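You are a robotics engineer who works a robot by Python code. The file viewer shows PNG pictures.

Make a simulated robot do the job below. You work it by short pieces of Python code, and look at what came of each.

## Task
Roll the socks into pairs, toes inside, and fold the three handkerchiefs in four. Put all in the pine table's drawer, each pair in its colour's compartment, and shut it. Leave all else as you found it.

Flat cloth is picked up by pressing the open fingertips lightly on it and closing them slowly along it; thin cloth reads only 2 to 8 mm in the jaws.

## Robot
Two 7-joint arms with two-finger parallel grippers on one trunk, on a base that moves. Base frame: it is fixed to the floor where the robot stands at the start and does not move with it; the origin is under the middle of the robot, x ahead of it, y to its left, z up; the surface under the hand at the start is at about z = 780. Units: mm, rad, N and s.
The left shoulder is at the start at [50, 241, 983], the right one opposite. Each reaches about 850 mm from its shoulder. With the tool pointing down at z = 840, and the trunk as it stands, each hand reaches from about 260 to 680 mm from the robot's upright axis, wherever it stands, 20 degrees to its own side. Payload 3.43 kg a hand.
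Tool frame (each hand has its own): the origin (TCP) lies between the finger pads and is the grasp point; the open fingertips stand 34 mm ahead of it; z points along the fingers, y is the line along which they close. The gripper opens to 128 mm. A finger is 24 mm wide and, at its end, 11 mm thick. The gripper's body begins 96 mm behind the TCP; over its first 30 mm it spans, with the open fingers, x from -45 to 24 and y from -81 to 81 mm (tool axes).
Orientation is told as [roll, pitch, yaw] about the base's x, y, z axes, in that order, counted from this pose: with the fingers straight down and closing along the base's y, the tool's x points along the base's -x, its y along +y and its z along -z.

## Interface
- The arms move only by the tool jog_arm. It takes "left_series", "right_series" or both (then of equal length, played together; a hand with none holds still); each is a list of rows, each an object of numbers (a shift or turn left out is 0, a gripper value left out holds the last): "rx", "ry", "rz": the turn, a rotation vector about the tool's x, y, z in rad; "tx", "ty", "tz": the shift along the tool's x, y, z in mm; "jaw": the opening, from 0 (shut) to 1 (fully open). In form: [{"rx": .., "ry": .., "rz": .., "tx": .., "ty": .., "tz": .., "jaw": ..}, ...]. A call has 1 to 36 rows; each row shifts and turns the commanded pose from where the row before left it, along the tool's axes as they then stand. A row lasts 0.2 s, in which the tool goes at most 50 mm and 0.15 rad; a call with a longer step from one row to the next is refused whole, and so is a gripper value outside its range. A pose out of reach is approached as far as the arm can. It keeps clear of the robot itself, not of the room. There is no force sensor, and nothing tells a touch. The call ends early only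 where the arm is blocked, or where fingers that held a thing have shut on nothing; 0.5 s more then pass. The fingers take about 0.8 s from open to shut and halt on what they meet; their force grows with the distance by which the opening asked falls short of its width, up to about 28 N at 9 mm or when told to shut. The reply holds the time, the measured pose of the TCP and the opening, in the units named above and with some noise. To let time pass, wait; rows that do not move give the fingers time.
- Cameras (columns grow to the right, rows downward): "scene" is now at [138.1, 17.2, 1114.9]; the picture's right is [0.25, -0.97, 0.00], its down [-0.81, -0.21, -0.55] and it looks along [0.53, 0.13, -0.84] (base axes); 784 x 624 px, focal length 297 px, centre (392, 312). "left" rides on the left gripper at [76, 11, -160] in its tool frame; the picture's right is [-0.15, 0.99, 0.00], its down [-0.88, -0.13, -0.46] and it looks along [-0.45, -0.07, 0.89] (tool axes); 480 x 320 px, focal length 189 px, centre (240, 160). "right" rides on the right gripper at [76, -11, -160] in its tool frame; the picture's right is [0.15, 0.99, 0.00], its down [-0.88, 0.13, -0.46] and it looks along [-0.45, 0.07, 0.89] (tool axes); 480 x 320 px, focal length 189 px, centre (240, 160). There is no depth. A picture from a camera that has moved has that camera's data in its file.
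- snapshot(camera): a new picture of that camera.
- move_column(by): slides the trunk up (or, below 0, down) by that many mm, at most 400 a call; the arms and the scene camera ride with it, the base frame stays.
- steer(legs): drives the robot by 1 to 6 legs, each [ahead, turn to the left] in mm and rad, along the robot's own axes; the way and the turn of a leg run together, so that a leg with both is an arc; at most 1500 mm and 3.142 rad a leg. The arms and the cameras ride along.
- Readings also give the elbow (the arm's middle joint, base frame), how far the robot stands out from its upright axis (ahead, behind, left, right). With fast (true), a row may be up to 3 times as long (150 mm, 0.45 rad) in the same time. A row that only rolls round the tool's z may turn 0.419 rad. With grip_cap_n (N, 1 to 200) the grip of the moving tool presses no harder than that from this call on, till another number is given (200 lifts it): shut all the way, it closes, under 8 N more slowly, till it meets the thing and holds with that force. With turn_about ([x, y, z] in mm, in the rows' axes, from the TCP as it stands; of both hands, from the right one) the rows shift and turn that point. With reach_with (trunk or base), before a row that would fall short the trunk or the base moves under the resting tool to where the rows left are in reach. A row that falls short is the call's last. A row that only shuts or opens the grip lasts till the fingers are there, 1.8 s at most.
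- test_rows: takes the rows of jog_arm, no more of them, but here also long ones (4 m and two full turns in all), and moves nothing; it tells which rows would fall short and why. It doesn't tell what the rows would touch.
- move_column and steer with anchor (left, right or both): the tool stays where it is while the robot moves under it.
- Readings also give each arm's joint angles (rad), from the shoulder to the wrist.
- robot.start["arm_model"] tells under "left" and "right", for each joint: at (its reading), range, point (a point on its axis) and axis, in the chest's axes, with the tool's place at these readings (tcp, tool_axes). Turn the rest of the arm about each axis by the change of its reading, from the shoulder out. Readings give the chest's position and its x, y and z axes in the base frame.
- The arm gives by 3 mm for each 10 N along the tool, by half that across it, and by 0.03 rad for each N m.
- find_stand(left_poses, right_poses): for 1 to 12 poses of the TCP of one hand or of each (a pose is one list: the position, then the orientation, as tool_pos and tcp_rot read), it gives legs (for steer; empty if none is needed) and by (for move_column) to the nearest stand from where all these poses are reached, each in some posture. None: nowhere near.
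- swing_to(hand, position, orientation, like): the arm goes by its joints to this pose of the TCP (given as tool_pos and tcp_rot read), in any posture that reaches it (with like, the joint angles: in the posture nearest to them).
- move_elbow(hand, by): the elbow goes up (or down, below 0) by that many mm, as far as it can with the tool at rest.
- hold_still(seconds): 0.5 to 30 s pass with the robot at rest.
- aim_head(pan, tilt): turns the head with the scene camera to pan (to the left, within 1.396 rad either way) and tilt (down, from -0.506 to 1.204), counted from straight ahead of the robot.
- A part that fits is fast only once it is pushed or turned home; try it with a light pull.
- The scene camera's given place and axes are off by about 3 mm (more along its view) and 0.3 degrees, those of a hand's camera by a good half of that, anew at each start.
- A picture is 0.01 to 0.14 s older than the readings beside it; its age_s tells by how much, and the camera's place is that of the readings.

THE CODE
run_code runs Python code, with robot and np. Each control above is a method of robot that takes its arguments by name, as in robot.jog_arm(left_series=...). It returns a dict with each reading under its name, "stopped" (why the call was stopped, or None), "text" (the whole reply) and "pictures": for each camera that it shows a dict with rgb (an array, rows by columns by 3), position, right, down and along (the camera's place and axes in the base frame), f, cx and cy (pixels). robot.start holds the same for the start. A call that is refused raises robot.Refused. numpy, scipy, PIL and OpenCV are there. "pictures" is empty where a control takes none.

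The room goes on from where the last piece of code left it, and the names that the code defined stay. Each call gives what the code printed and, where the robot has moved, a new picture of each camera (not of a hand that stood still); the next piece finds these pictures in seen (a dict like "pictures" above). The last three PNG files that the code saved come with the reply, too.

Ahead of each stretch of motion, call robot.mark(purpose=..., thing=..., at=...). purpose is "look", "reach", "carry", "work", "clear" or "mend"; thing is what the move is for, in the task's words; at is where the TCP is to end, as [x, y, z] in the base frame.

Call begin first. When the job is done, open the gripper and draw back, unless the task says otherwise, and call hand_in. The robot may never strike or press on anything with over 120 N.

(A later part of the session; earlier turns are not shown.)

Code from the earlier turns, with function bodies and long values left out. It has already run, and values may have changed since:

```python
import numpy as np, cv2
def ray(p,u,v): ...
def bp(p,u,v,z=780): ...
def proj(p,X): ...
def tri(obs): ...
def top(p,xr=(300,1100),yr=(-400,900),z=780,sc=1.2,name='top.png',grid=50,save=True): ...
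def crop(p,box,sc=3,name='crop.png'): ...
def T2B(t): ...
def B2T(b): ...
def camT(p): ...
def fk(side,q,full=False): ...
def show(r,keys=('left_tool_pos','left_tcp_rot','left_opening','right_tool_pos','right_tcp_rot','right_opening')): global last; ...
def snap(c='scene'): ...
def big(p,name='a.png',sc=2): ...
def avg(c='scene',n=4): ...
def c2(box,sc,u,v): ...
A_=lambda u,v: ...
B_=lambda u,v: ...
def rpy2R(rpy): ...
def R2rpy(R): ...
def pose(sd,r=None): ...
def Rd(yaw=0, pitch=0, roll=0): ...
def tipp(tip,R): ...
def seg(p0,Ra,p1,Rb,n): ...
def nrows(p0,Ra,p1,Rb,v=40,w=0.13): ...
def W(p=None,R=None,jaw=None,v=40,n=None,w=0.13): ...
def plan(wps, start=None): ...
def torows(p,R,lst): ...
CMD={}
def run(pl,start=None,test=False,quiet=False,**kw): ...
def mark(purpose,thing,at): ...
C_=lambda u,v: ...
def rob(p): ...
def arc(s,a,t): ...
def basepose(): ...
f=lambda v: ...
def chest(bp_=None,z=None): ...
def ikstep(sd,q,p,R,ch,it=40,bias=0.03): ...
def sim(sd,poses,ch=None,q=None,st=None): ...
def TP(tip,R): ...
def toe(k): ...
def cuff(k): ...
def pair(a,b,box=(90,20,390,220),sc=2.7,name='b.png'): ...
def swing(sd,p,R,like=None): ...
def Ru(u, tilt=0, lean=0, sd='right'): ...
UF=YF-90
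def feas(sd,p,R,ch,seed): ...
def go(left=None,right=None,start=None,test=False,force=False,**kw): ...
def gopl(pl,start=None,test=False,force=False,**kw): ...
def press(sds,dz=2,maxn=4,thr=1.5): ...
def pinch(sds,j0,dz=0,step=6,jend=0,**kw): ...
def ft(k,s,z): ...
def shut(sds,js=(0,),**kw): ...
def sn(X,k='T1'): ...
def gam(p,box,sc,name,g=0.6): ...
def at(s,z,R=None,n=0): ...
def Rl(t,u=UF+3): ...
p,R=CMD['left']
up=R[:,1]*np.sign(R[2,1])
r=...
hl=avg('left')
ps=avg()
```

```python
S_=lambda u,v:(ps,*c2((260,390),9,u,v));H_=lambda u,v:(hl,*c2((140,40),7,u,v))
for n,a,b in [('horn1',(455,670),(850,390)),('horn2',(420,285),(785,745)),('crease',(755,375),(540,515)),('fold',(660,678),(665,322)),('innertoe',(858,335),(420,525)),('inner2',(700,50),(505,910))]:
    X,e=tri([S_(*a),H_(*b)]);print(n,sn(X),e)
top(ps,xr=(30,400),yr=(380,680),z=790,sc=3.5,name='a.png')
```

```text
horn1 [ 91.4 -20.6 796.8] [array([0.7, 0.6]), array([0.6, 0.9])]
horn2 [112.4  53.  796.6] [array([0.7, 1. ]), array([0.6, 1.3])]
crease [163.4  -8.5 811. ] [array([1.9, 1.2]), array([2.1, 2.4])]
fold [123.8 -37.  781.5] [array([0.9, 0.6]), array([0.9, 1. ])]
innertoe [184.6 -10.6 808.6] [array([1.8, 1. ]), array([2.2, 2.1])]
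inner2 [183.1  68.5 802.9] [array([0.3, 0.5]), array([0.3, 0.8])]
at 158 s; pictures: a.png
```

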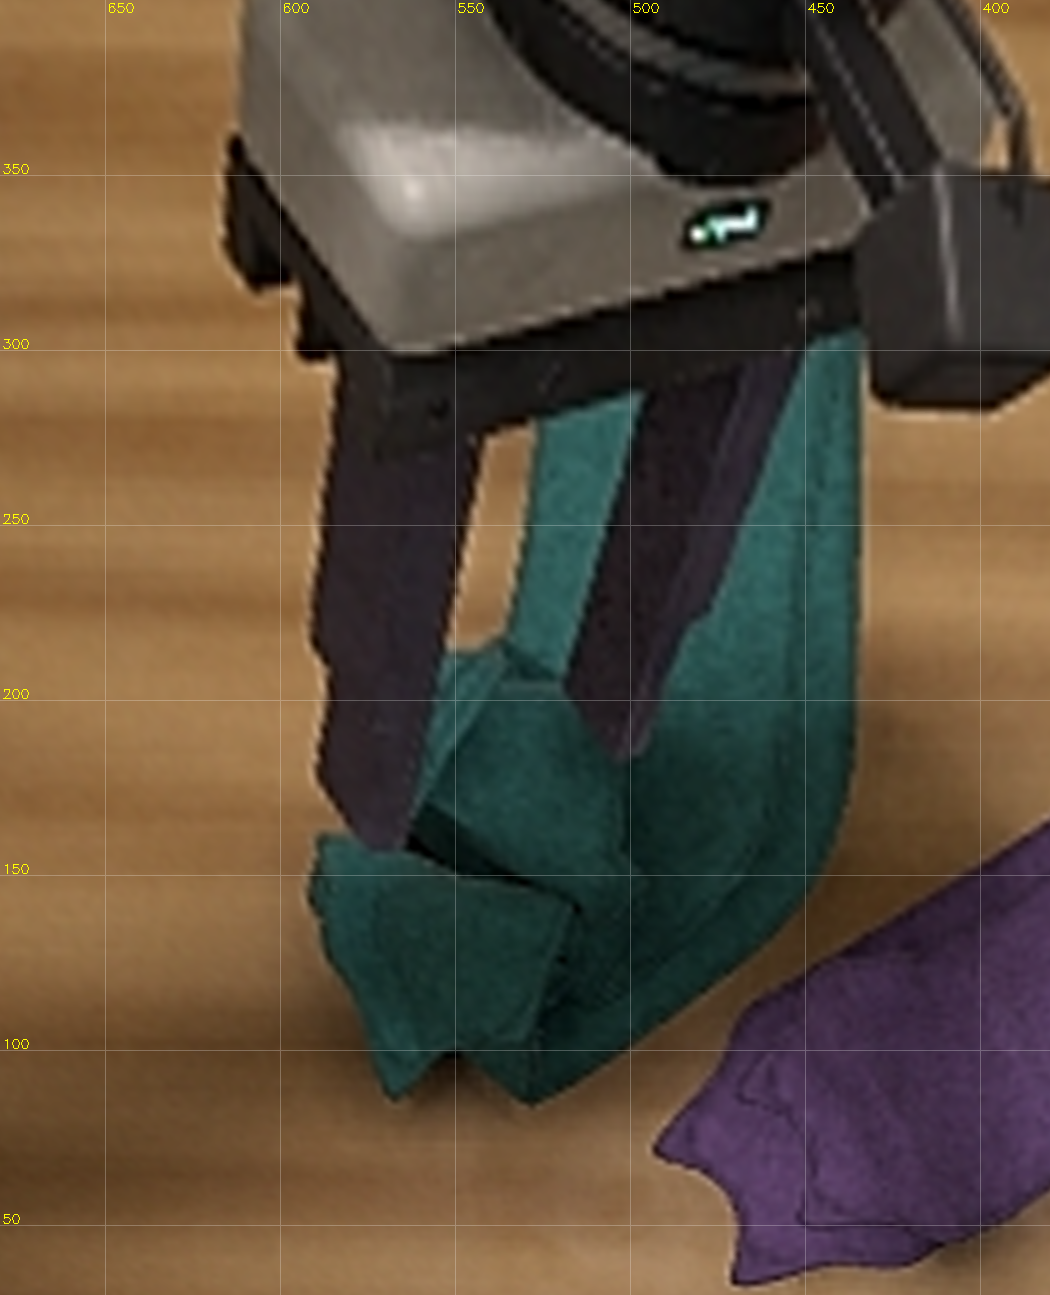

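```python
g0=ft('T1',0,0)
RS=Rd(UF,35)
mark('mend','teal socks, outer toe',at(108,790,RS,5))
r=go(left=[W(at(118,845,Rd(UF+25,10),5),Rd(UF+25,10),jaw=90,w=0.148),W(at(104,815,RS,5),RS,w=0.148),W(at(108,790,RS,5),v=12)])
hl=avg('left');gam(hl,(140,40,340,220),7,'c.png',0.8);ps=avg();gam(ps,(260,390,420,510),9,'a.png')
```

```text
17 rows: every row is in reach
left err [-0.9  0.7 -0.2] 0.008
t 162.3 stopped: None
  left T [102.1 581.2 817.7] rot [0.002, -0.609, -1.264] open 90.4 q [ 1.37  1.18 -2.12  2.33  0.62 -0.57  0.55] elb [ -51.  948. 1151.]
  right T [279.5 250.1 924.6] rot [0.0, 0.002, -1.826] open 40.0 q [ 1.41  0.61 -1.43  1.52 -1.7   1.61 -0.67] elb [  78.   26. 1150.]
  base T [-237.3  428.6] hd -0.002 chest [-233.1  428.7 1188.4]
at 162 s; pictures: scene, left, c.png, a.png
```

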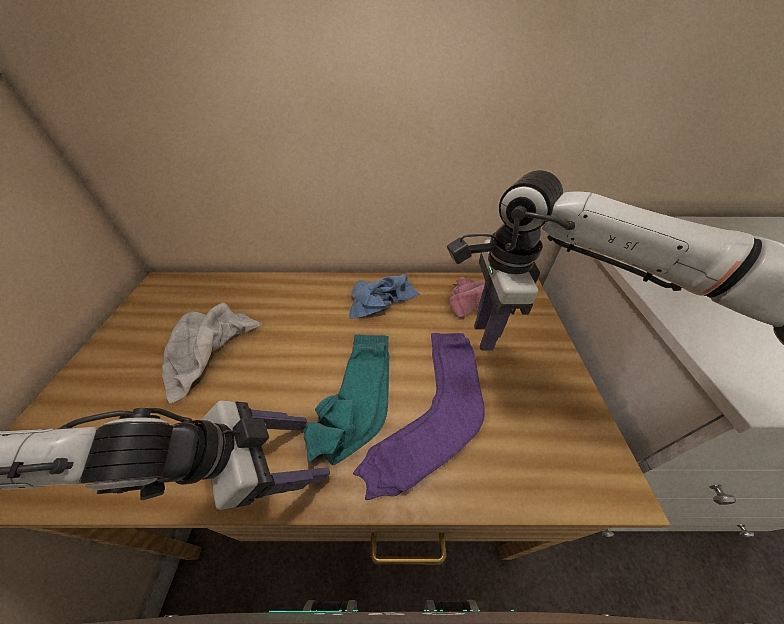

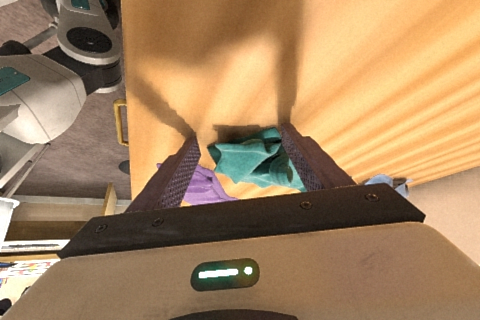

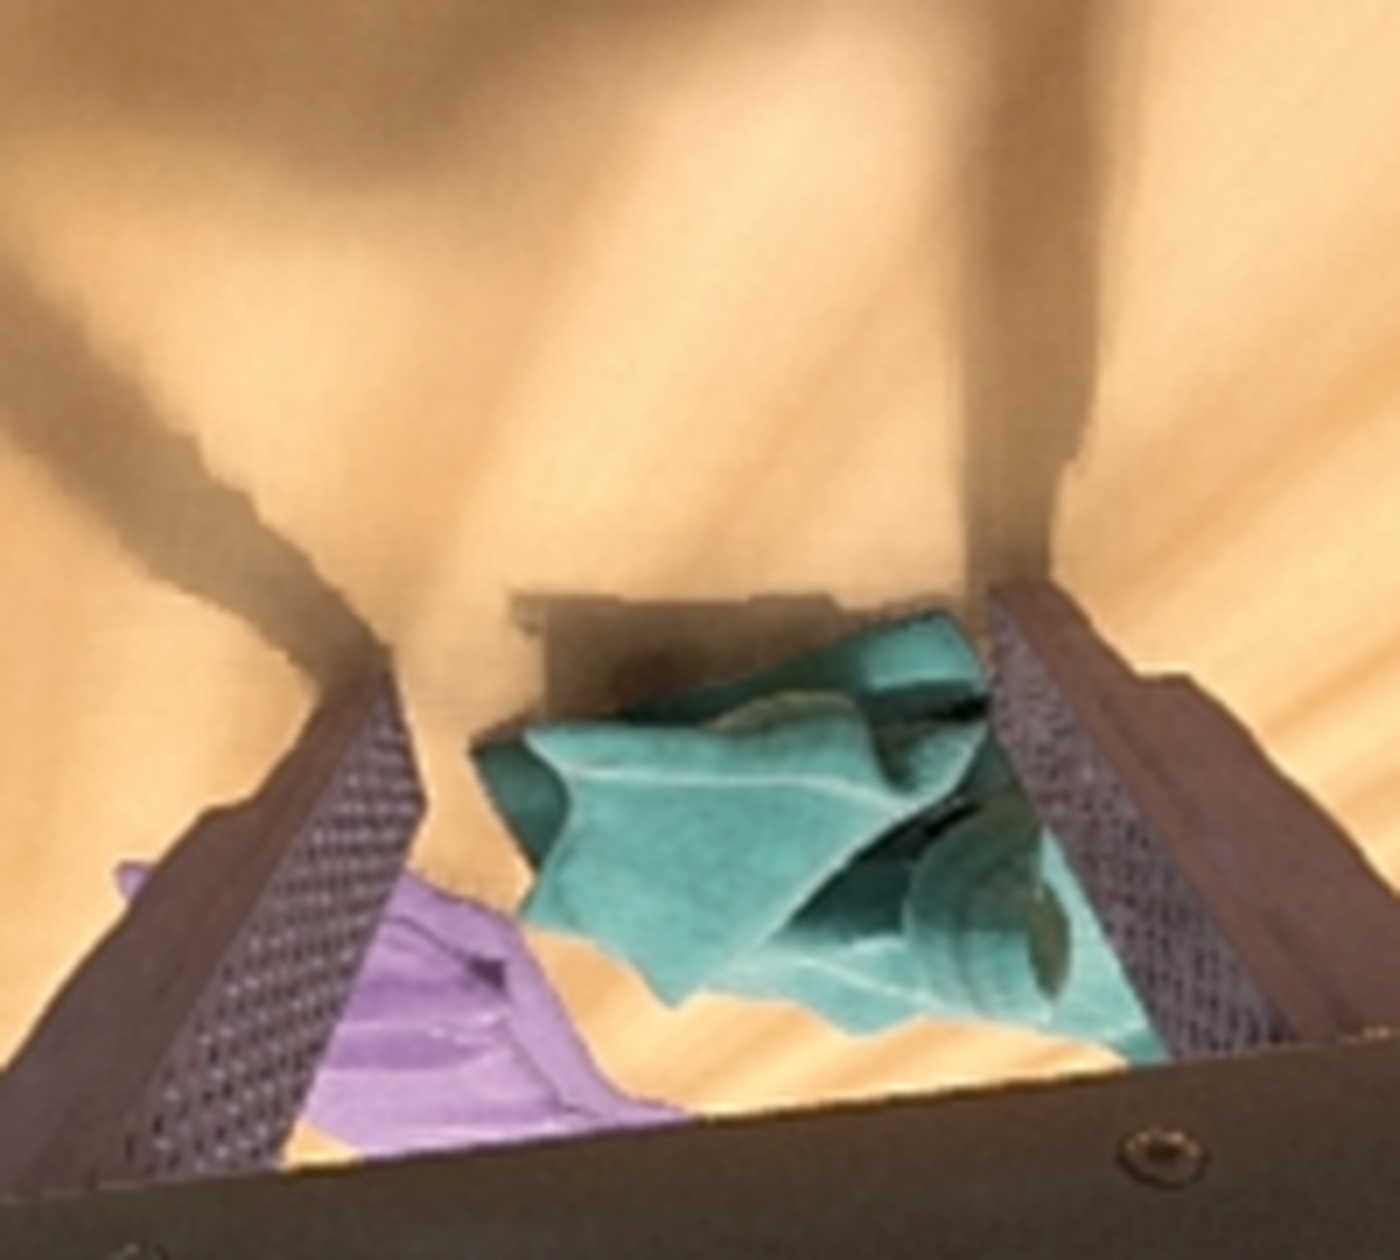

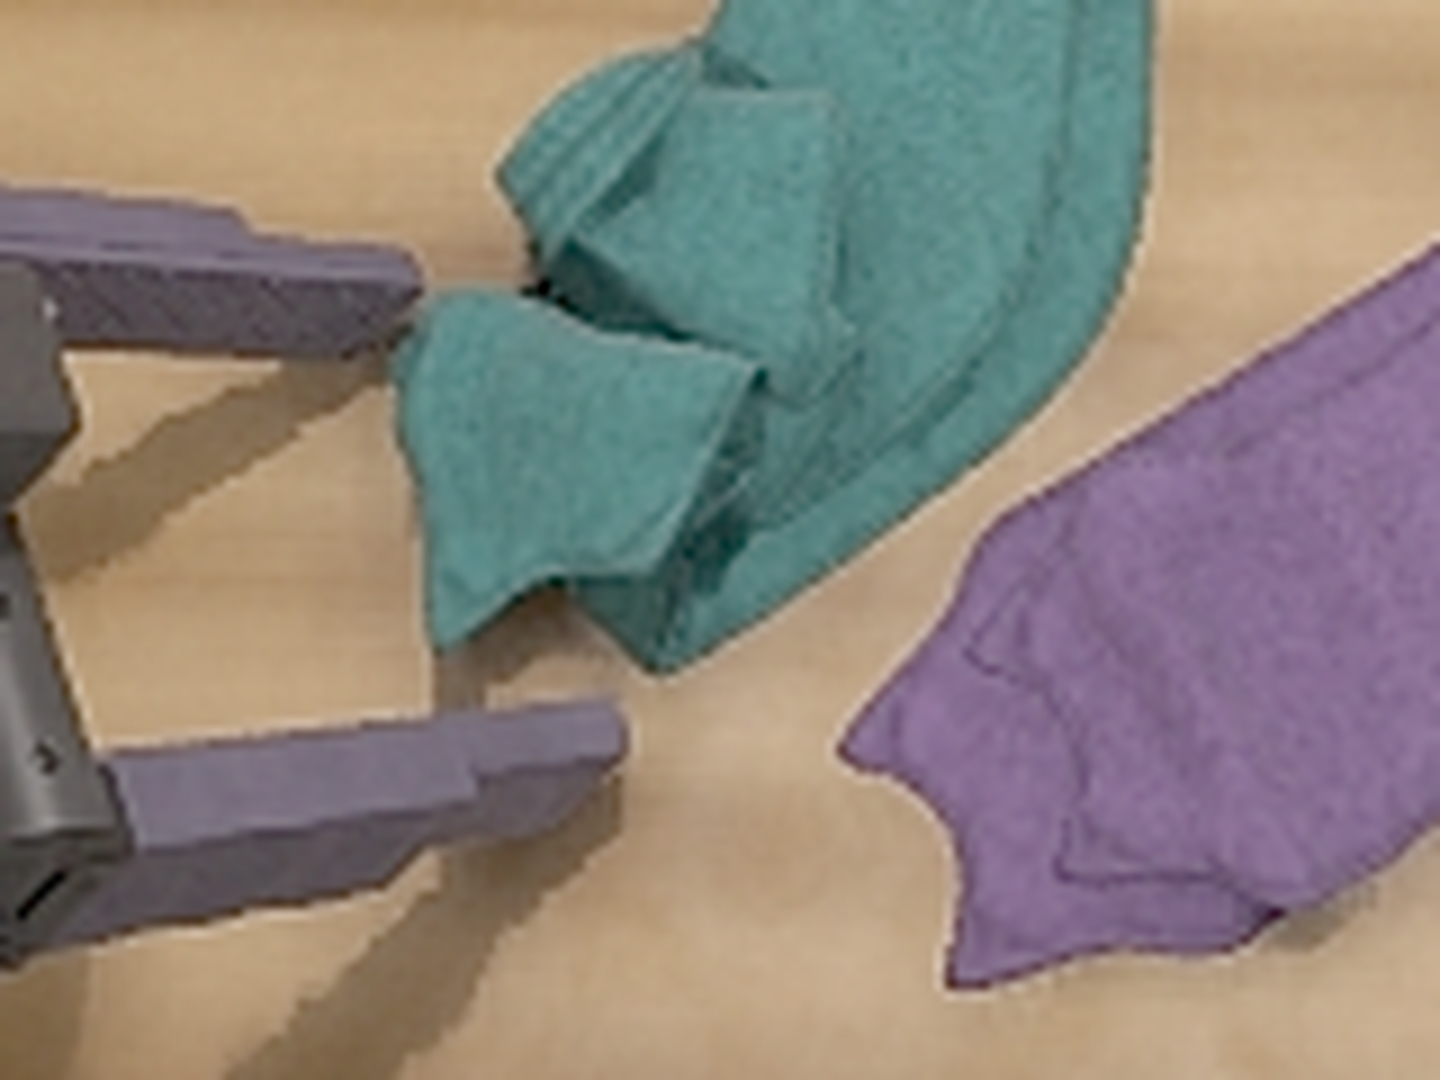

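```python
r=go(left=[W(at(106,800,RS,5),jaw=60),W(jaw=0)],start=dict(CMD),grip_cap_n=200)
hl=avg('left');gam(hl,(140,40,340,220),7,'b.png',0.8)
assert last['left_opening']>2
r=go(left=[W(at(95,812,RS,4),v=15),W(at(55,812,RS,3),v=20),W(at(15,796,RS,2),v=15)],start=dict(CMD))
ps=avg();gam(ps,(220,380,420,520),7.5,'a.png')
```

```text
2 rows: every row is in reach
left err [-0.8  0.5  0. ] 0.002
t 164.7 stopped: None
  left T [101.2 582.7 827.9] rot [0.0, -0.609, -1.271] open 1.9 q [ 1.41  1.2  -2.13  2.35  0.67 -0.57  0.51] elb [ -56.  951. 1157.]
  right T [279.7 250.  924.6] rot [0.0, 0.002, -1.826] open 40.0 q [ 1.41  0.61 -1.43  1.52 -1.7   1.61 -0.67] elb [  78.   26. 1150.]
  base T [-237.3  428.6] hd -0.002 chest [-233.   428.6 1188.4]
Traceback (most recent call last):
  File "code57", line 4, in <module>
    assert last['left_opening']>2
           ^^^^^^^^^^^^^^^^^^^^^^
AssertionError
at 165 s; pictures: scene, left, b.png
```

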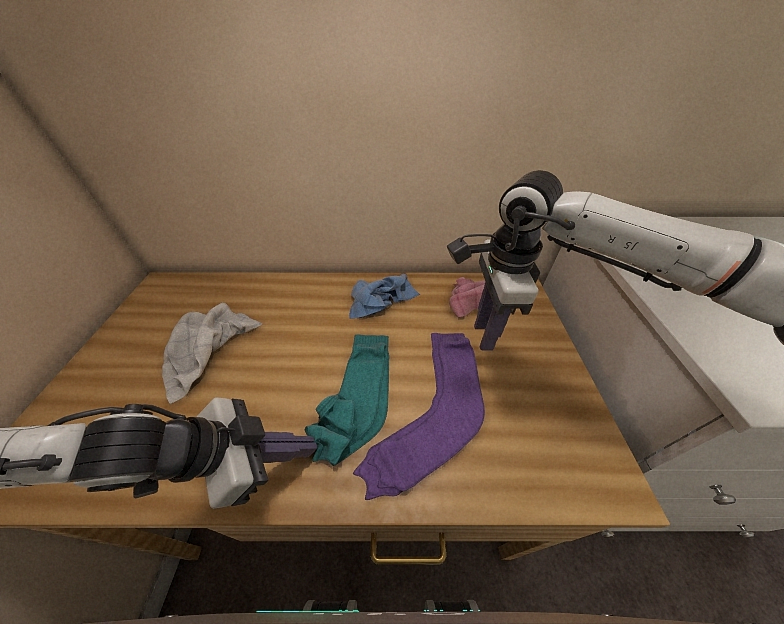

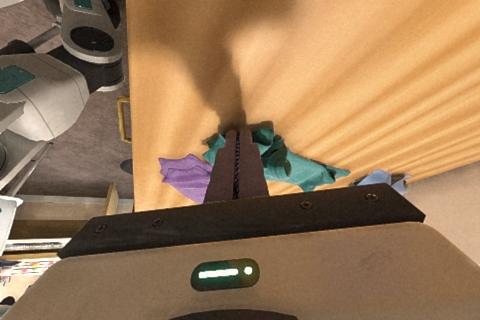

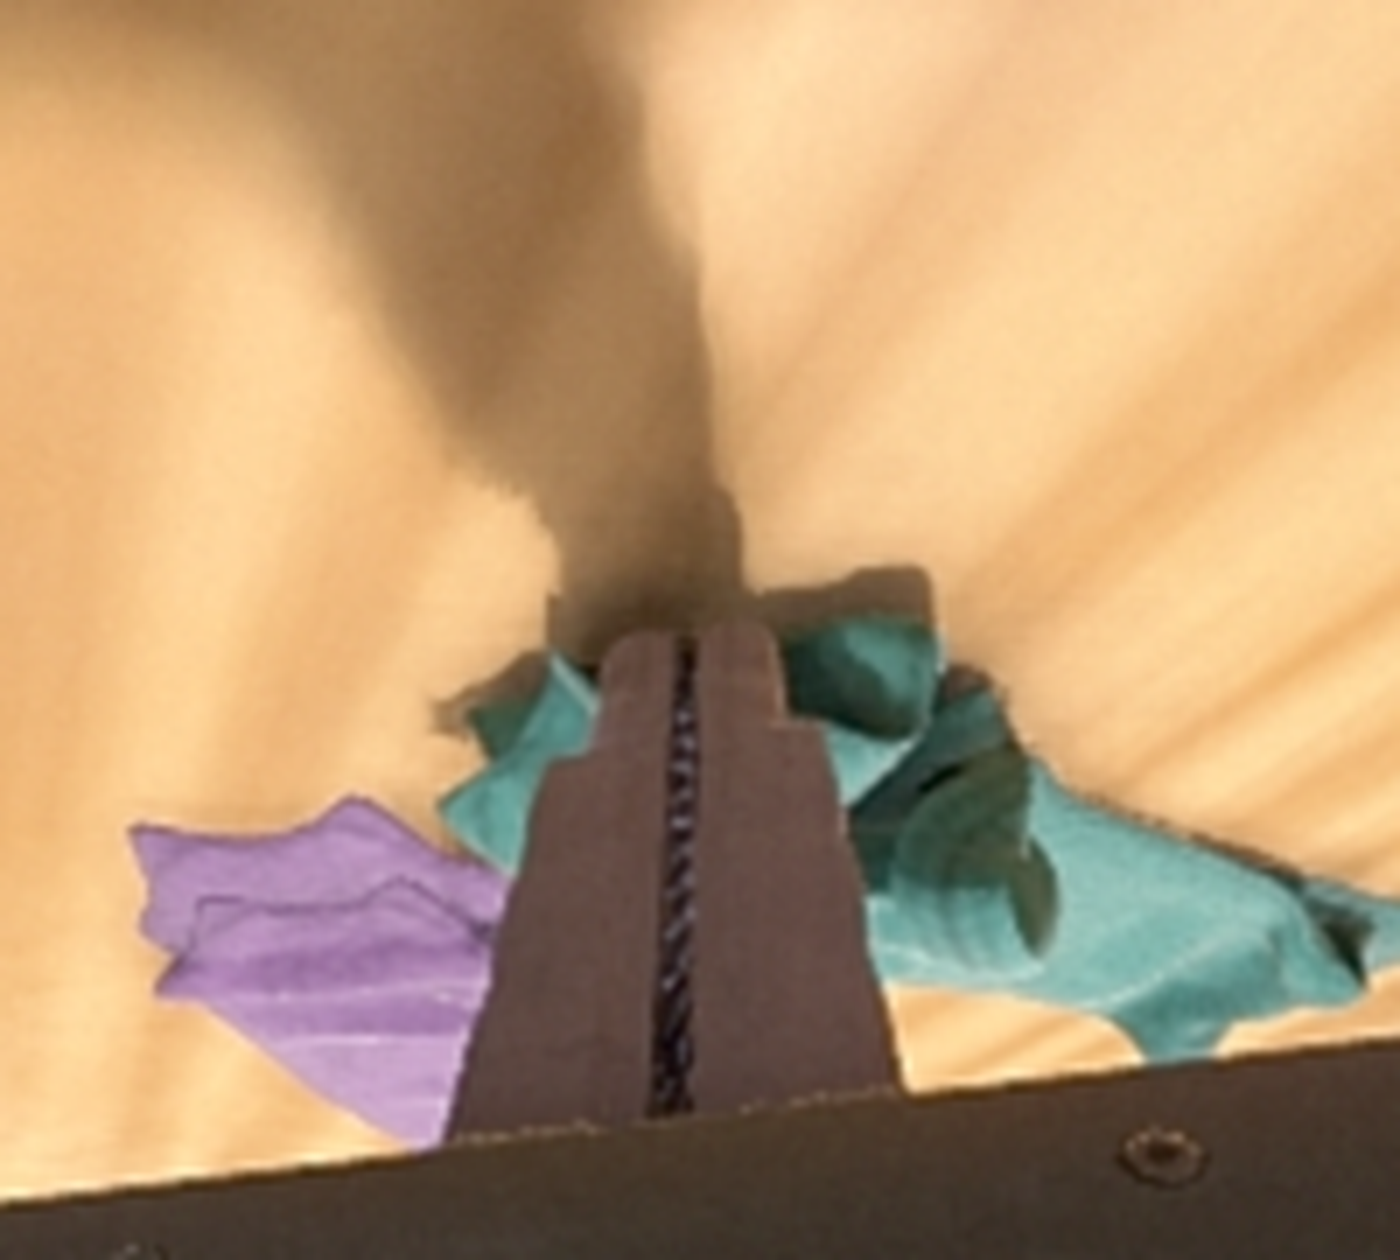

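```python
r=go(left=[W(at(95,810,RS,4),v=12),W(at(70,812,RS,3),v=15)],start=dict(CMD))
ps=avg();gam(ps,(220,380,420,520),7.5,'a.png')
```

```text
4 rows: every row is in reach
left err [-1.   0.1  0.3] 0.002
t 166.0 stopped: None
  left T [ 80.2 611.8 840.2] rot [0.0, -0.609, -1.271] open 1.9 q [ 1.4   1.38 -2.11  2.42  0.79 -0.56  0.3 ] elb [-107.  970. 1166.]
  right T [279.7 250.  924.8] rot [0.0, 0.002, -1.826] open 40.0 q [ 1.41  0.61 -1.43  1.52 -1.7   1.61 -0.67] elb [  78.   26. 1150.]
  base T [-237.3  428.6] hd -0.002 chest [-233.   428.6 1188.9]
at 166 s; pictures: scene, left, a.png
```

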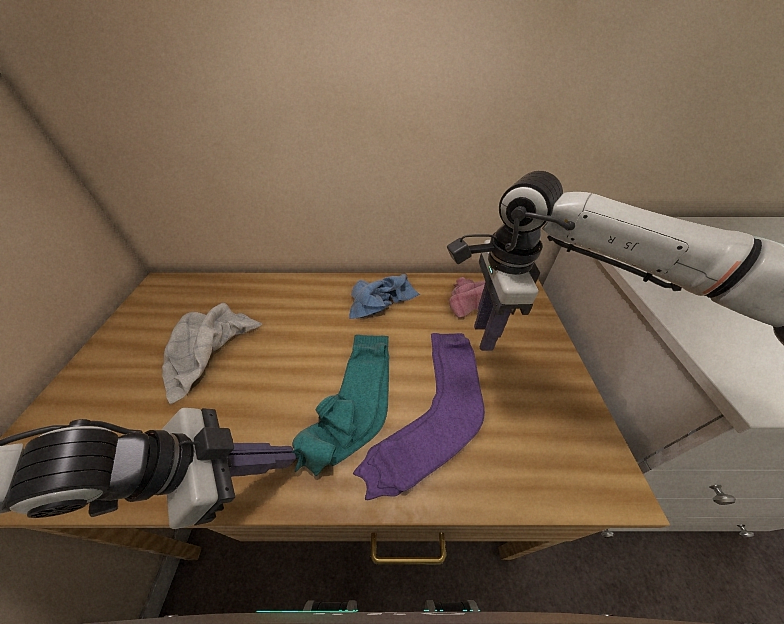

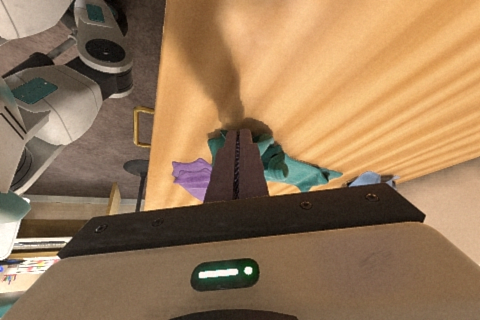

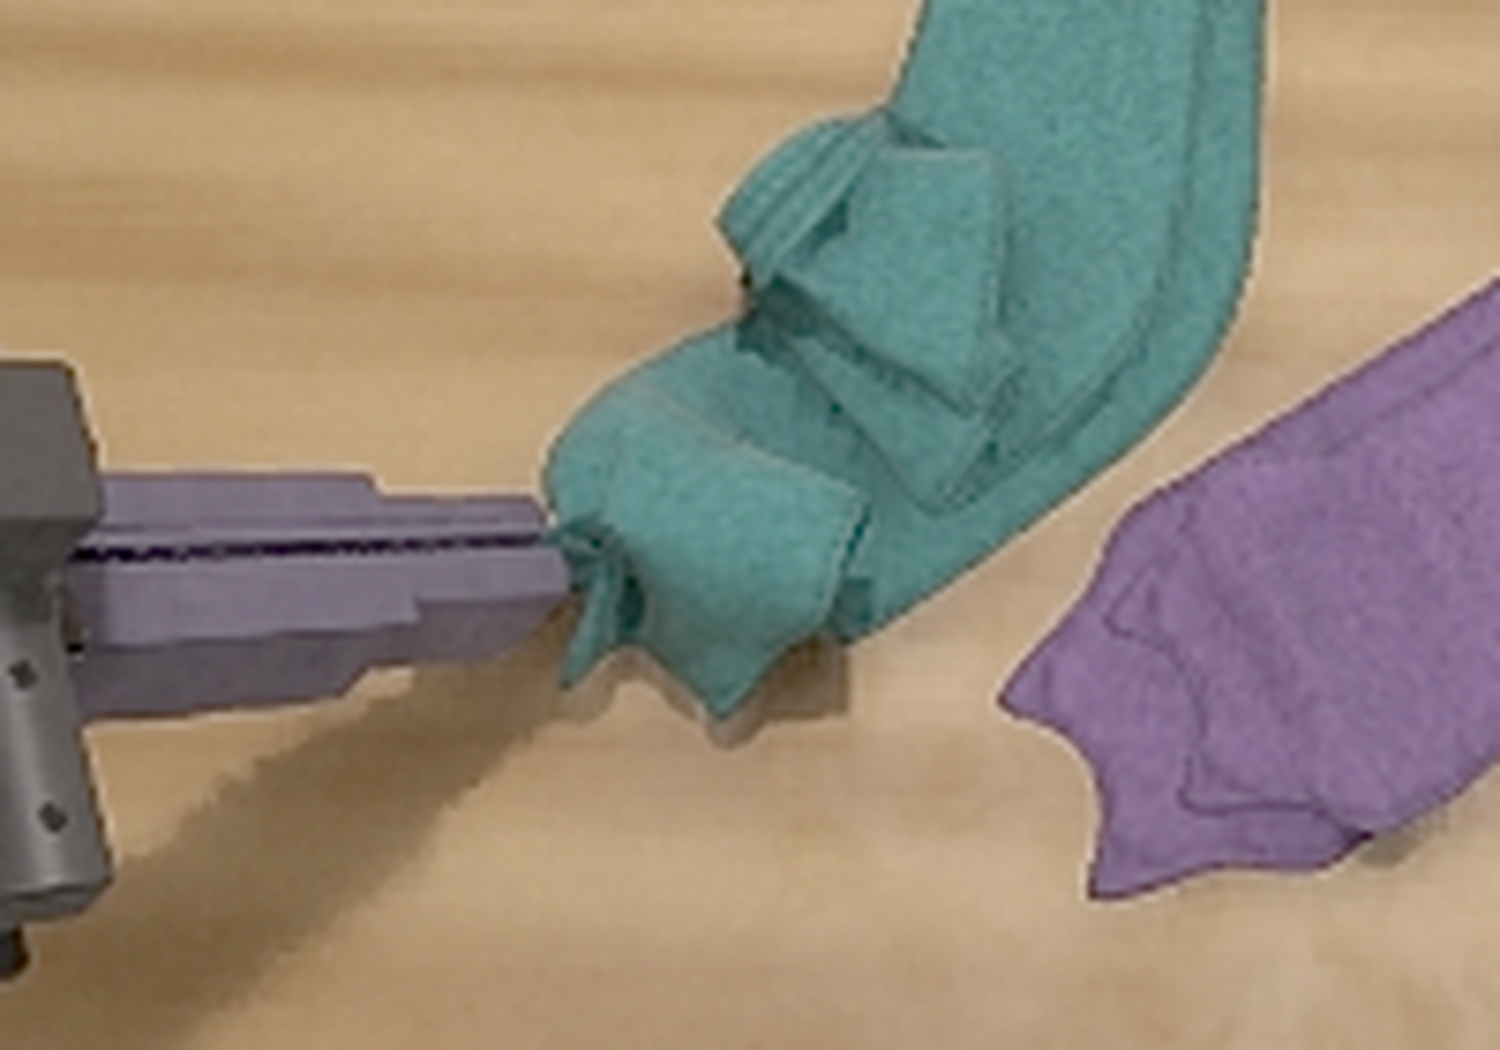

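```python
r=go(left=[W(at(30,806,RS,3),v=15),W(at(-8,792,RS,2),v=15)],start=dict(CMD))
ps=avg();gam(ps,(220,380,420,520),7.5,'a.png')
hl=avg('left');gam(hl,(140,60,380,220),6,'b.png',0.8)
```

```text
6 rows: every row is in reach
left err [0.1 0.6 0.5] 0.003
t 167.9 stopped: None
  left T [ 39.3 678.  820.4] rot [0.0, -0.609, -1.269] open 1.9 q [ 1.33  1.67 -2.17  2.39  1.05 -0.42 -0.22] elb [-198.  980. 1181.]
  right T [279.7 249.9 924.5] rot [0.0, 0.002, -1.826] open 40.0 q [ 1.41  0.61 -1.43  1.52 -1.7   1.61 -0.67] elb [  78.   26. 1150.]
  base T [-237.3  428.6] hd -0.002 chest [-232.9  428.6 1188.9]
at 168 s; pictures: scene, left, a.png, b.png
```

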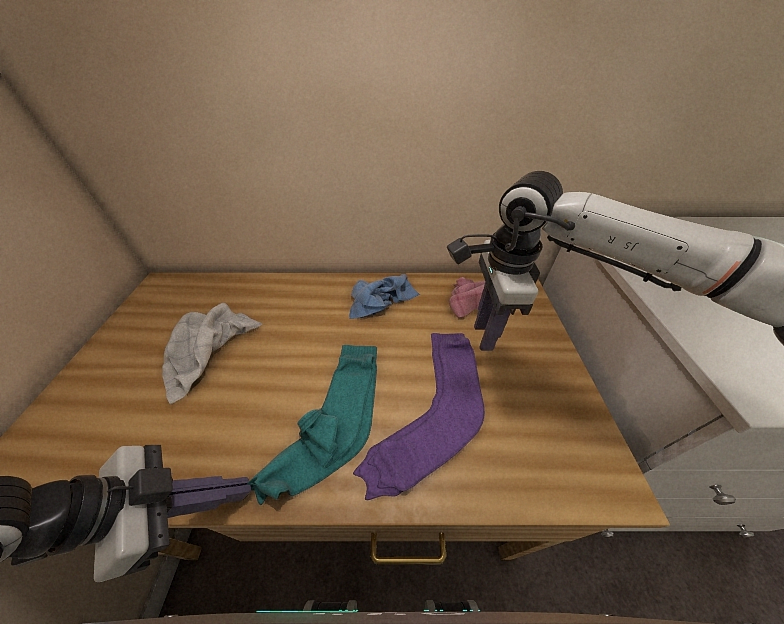

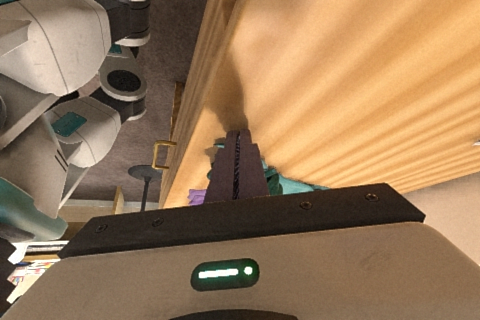

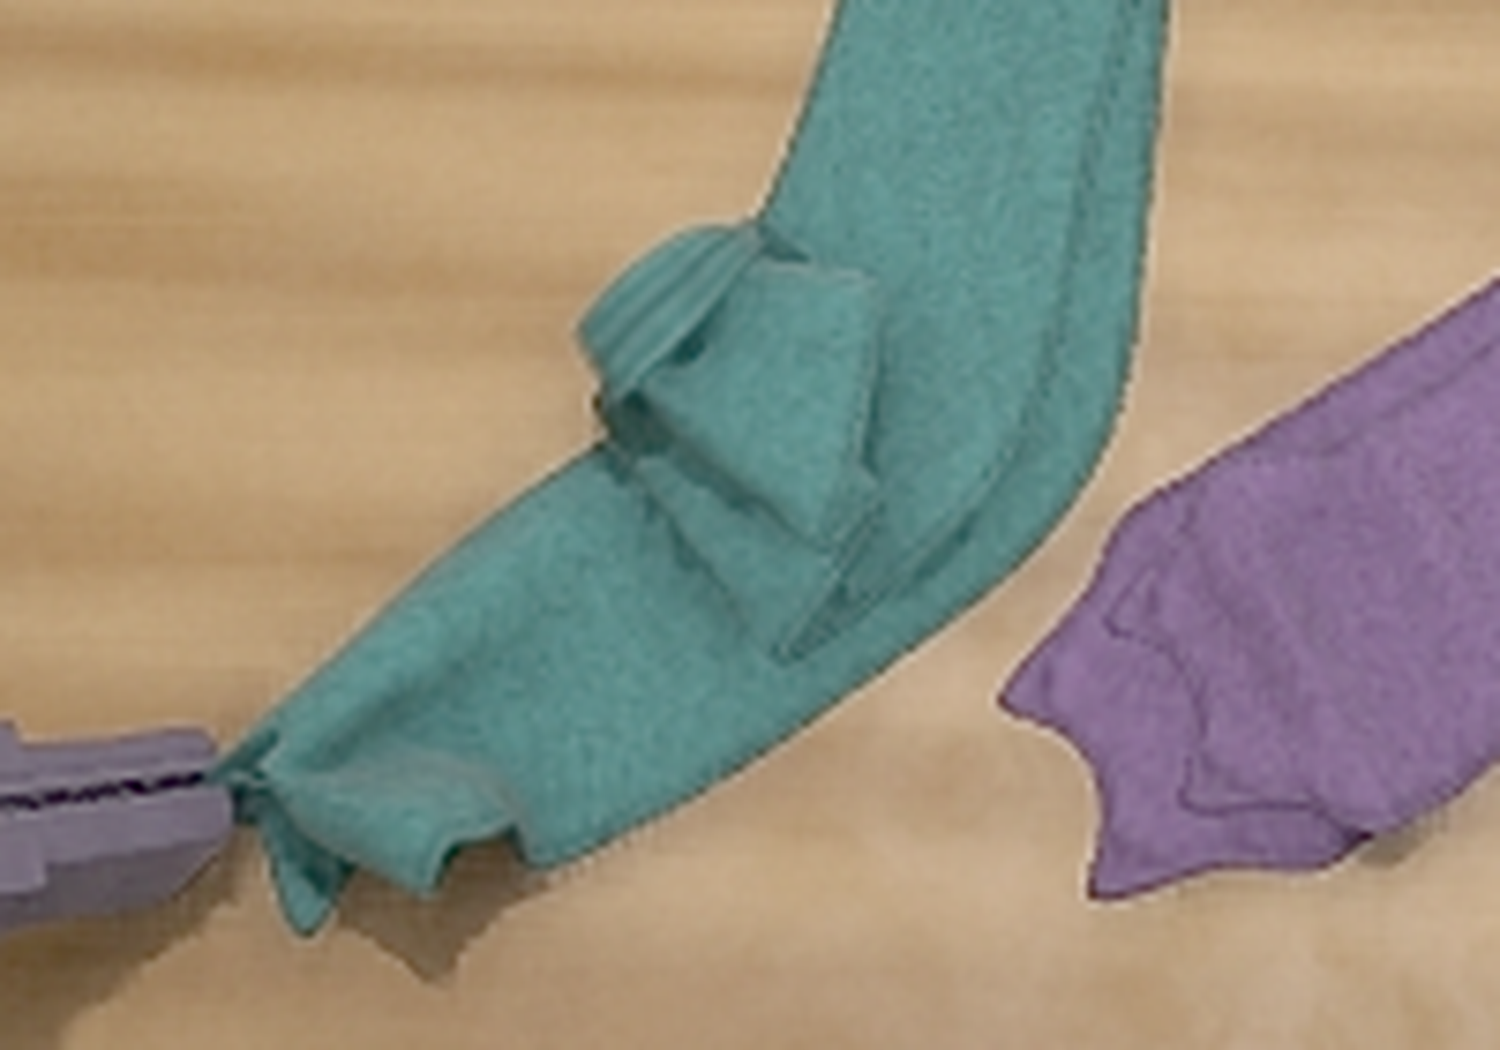

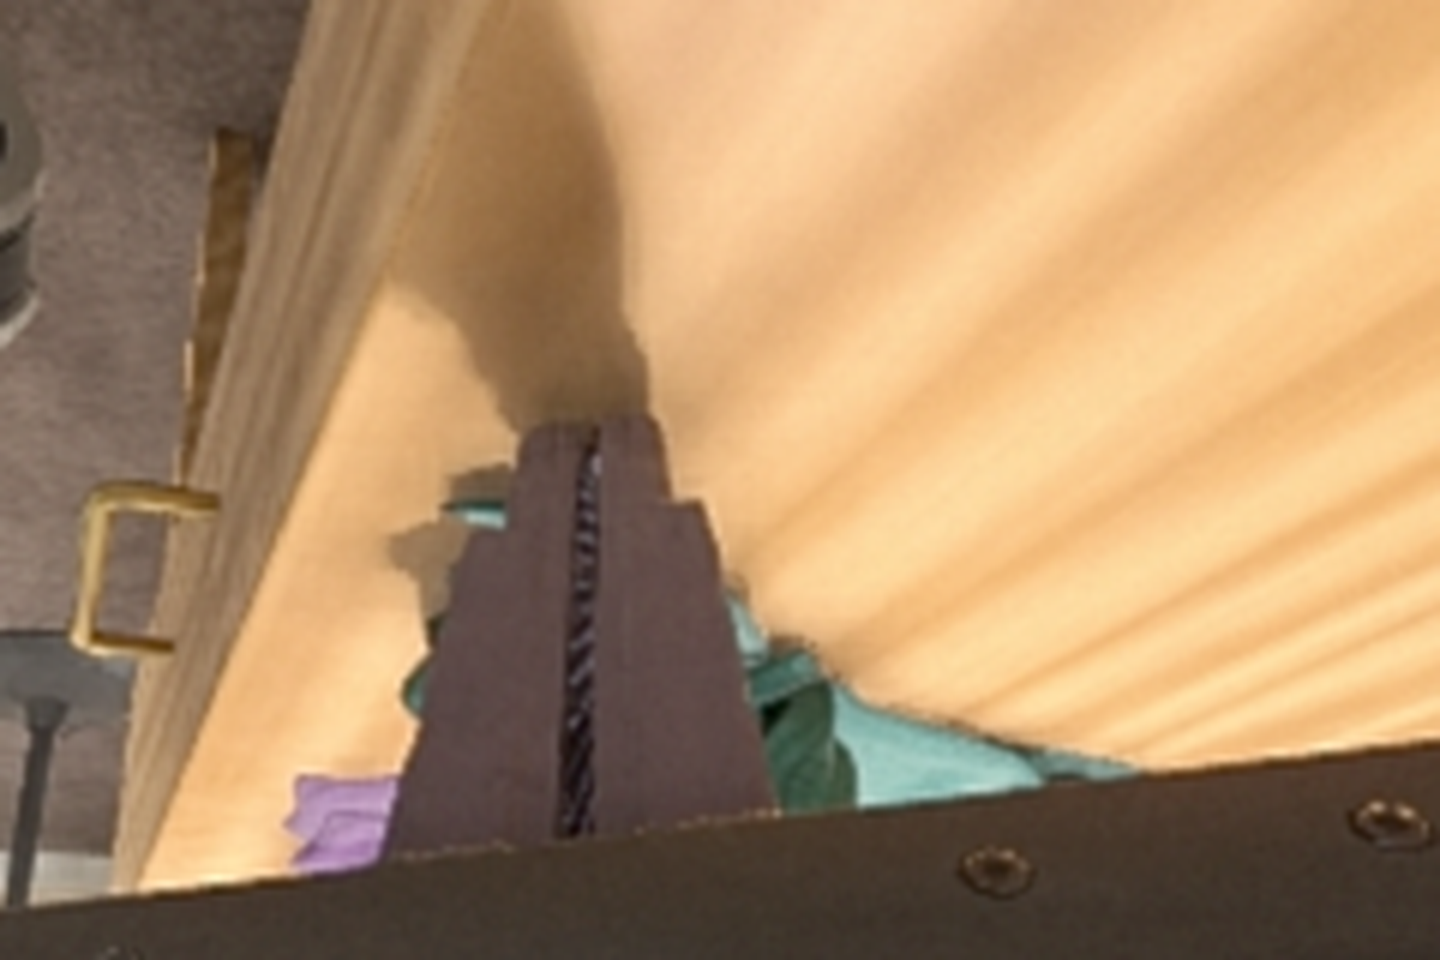

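```python
RVx=Rd(UF,0)
r=go(left=[W(jaw=30),W(at(-6,805,RS,2),jaw=60,n=2),W(at(70,835,Rd(UF,20),10),Rd(UF,20),v=25),W(at(150,850,Rd(UF,-10),20),Rd(UF,-10),v=30,jaw=70)],start=dict(CMD))
ps=avg();gam(ps,(220,380,420,520),7.5,'a.png')
hl=avg('left');gam(hl,(140,20,360,200),7,'b.png',0.8)
```

```text
12 rows: every row is in reach
left err [-0.3  0.4  0.2] 0.012
t 171.6 stopped: None
  left T [151.  531.6 883.7] rot [0.002, 0.185, -1.265] open 69.9 q [ 1.6   0.42 -1.84  1.83  1.6  -1.49  0.39] elb [ 109.  778. 1192.]
  right T [279.6 250.2 924.7] rot [0.0, 0.002, -1.826] open 40.0 q [ 1.41  0.61 -1.43  1.52 -1.7   1.61 -0.67] elb [  78.   26. 1150.]
  base T [-237.3  428.6] hd -0.002 chest [-233.1  428.7 1188.9]
at 172 s; pictures: scene, left, a.png, b.png
```

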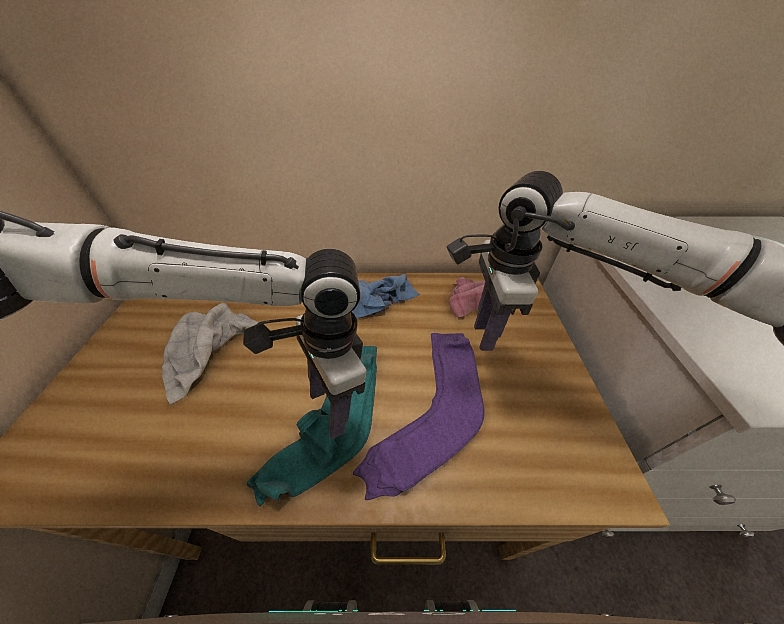

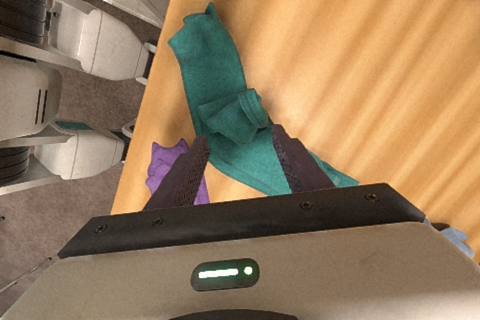

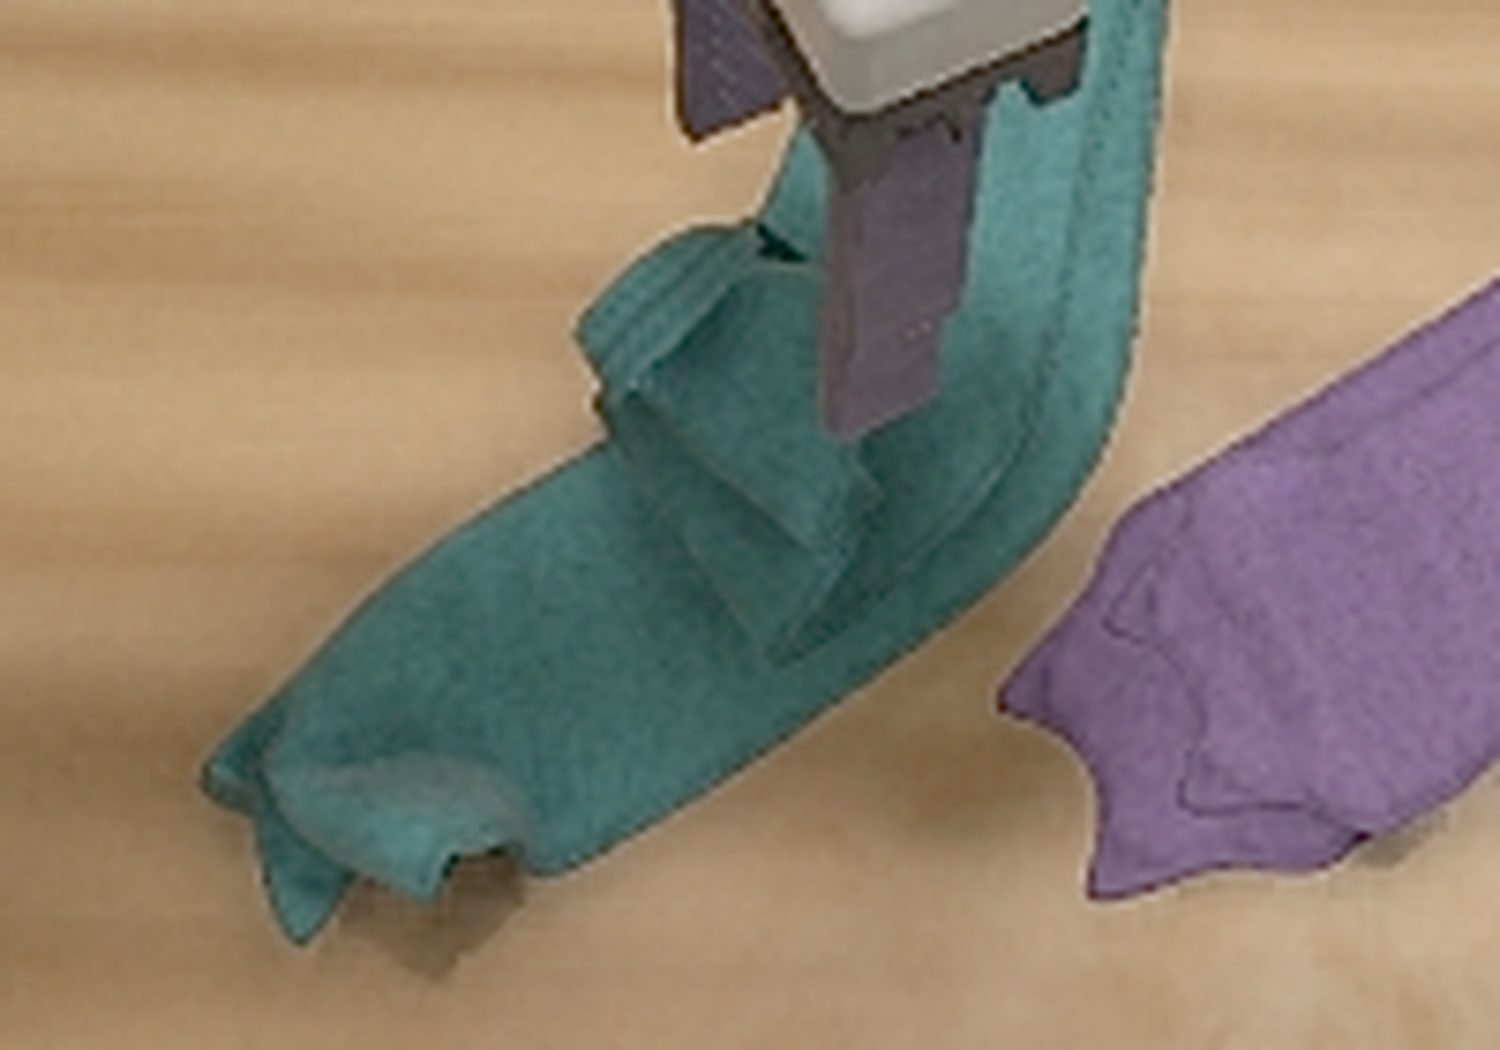

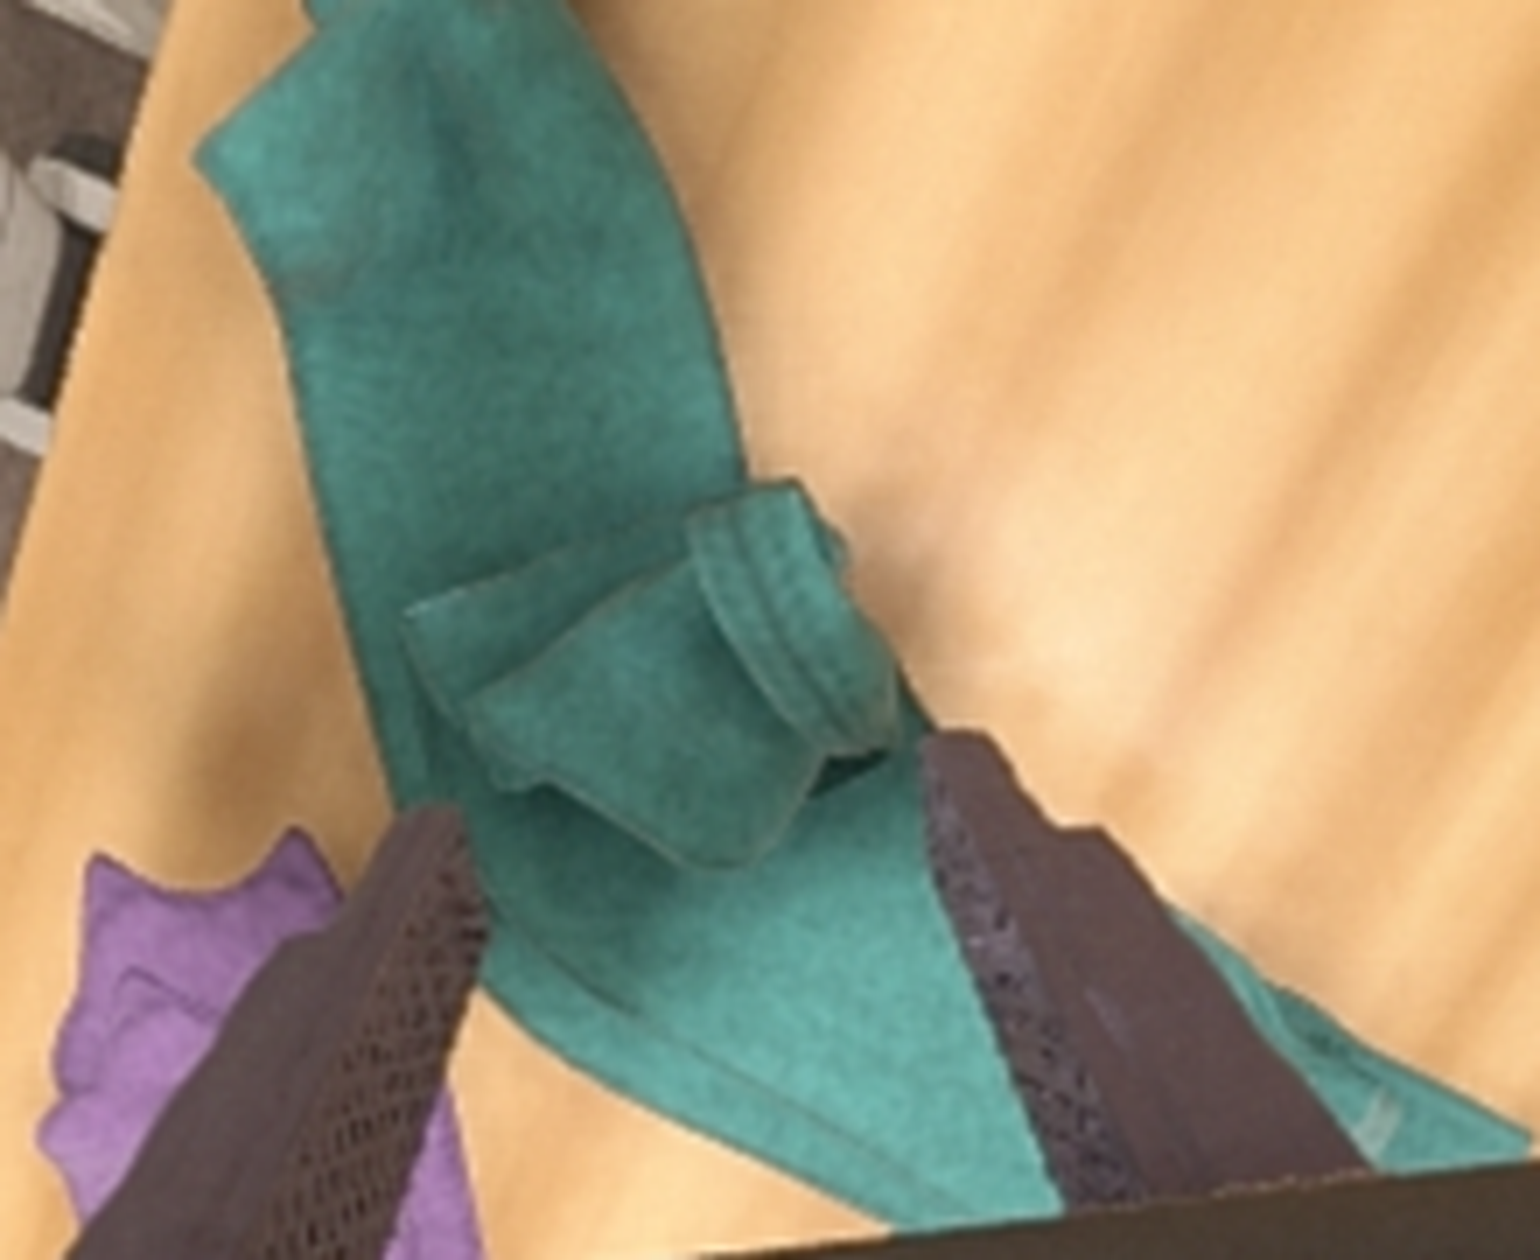

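```python
S_=lambda u,v:(ps,*c2((220,380),7.5,u,v));H_=lambda u,v:(hl,*c2((140,20),7,u,v))
for n,a,b in [('tip',(872,275),(735,865)),('curl',(578,330),(797,483)),('curl2',(760,228),(890,750)),('fold',(785,662),(403,612)),('z',(820,548),(467,705)),('side',(880,490),(497,783))]:
    X,e=tri([S_(*a),H_(*b)]);print(n,sn(X),e)
for uv in [(205,775),(300,945),(545,875),(435,900)]: print(sn(bp(*S_(*uv),786)))
```

```text
tip [159.8  25.7 814. ] [array([-0.7,  0.7]), array([0.4, 1.2])]
curl [ 95.7  43.7 827.8] [array([-0.6,  0.3]), array([0.1, 0.9])]
curl2 [142.7  56.7 805.1] [array([-0.3,  0.3]), array([0.2, 0.5])]
fold [106.6 -33.5 786.2] [array([-1. ,  0.6]), array([0.3, 1.3])]
z [124.2 -21.1 801.8] [array([-0.4,  0.3]), array([0.1, 0.6])]
side [140.2 -17.6 803.8] [array([-0.9,  0.7]), array([0.4, 1.3])]
[ -9.3  13.2 786. ]
[-1.00e-01 -3.04e+01  7.86e+02]
[ 47.9 -45.4 786. ]
[ 26.5 -37.4 786. ]
at 172 s; pictures: none, as the robot has not moved
```

```python
Ra=Rd(UF,-20)
r=go(left=[W(at(158,830,Ra,24),Ra,jaw=48),W(at(152,799,Ra,24),v=12),W(jaw=0)],start=dict(CMD))
hl=avg('left');gam(hl,(140,20,360,200),7,'b.png',0.8)
assert last['left_opening']>1.2
Rb=Rd(UF,10)
r=go(left=[W(at(140,835,Rd(UF,-12),20),Rd(UF,-12),v=20),W(at(95,860,Rd(UF,0),12),Rd(UF,0),v=20)],start=dict(CMD))
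ps=avg();gam(ps,(220,380,420,520),7.5,'a.png')
```

```text
6 rows: every row is in reach
left err [-0.3  1.1 -0.5] 0.006
t 178.0 stopped: None
  left T [158.4 527.8 830.4] rot [-0.003, 0.354, -1.272] open 0.0 q [ 1.51  0.25 -1.93  1.57  1.62 -1.53  0.31] elb [ 122.  727. 1162.]
  right T [279.7 250.  924.6] rot [0.0, 0.002, -1.826] open 40.0 q [ 1.41  0.61 -1.43  1.52 -1.7   1.61 -0.67] elb [  79.   26. 1149.]
  base T [-237.3  428.6] hd -0.002 chest [-233.   428.6 1188.2]
Traceback (most recent call last):
  File "code62", line 5, in <module>
    assert last['left_opening']>1.2
           ^^^^^^^^^^^^^^^^^^^^^^^^
AssertionError
at 178 s; pictures: scene, left, b.png
```

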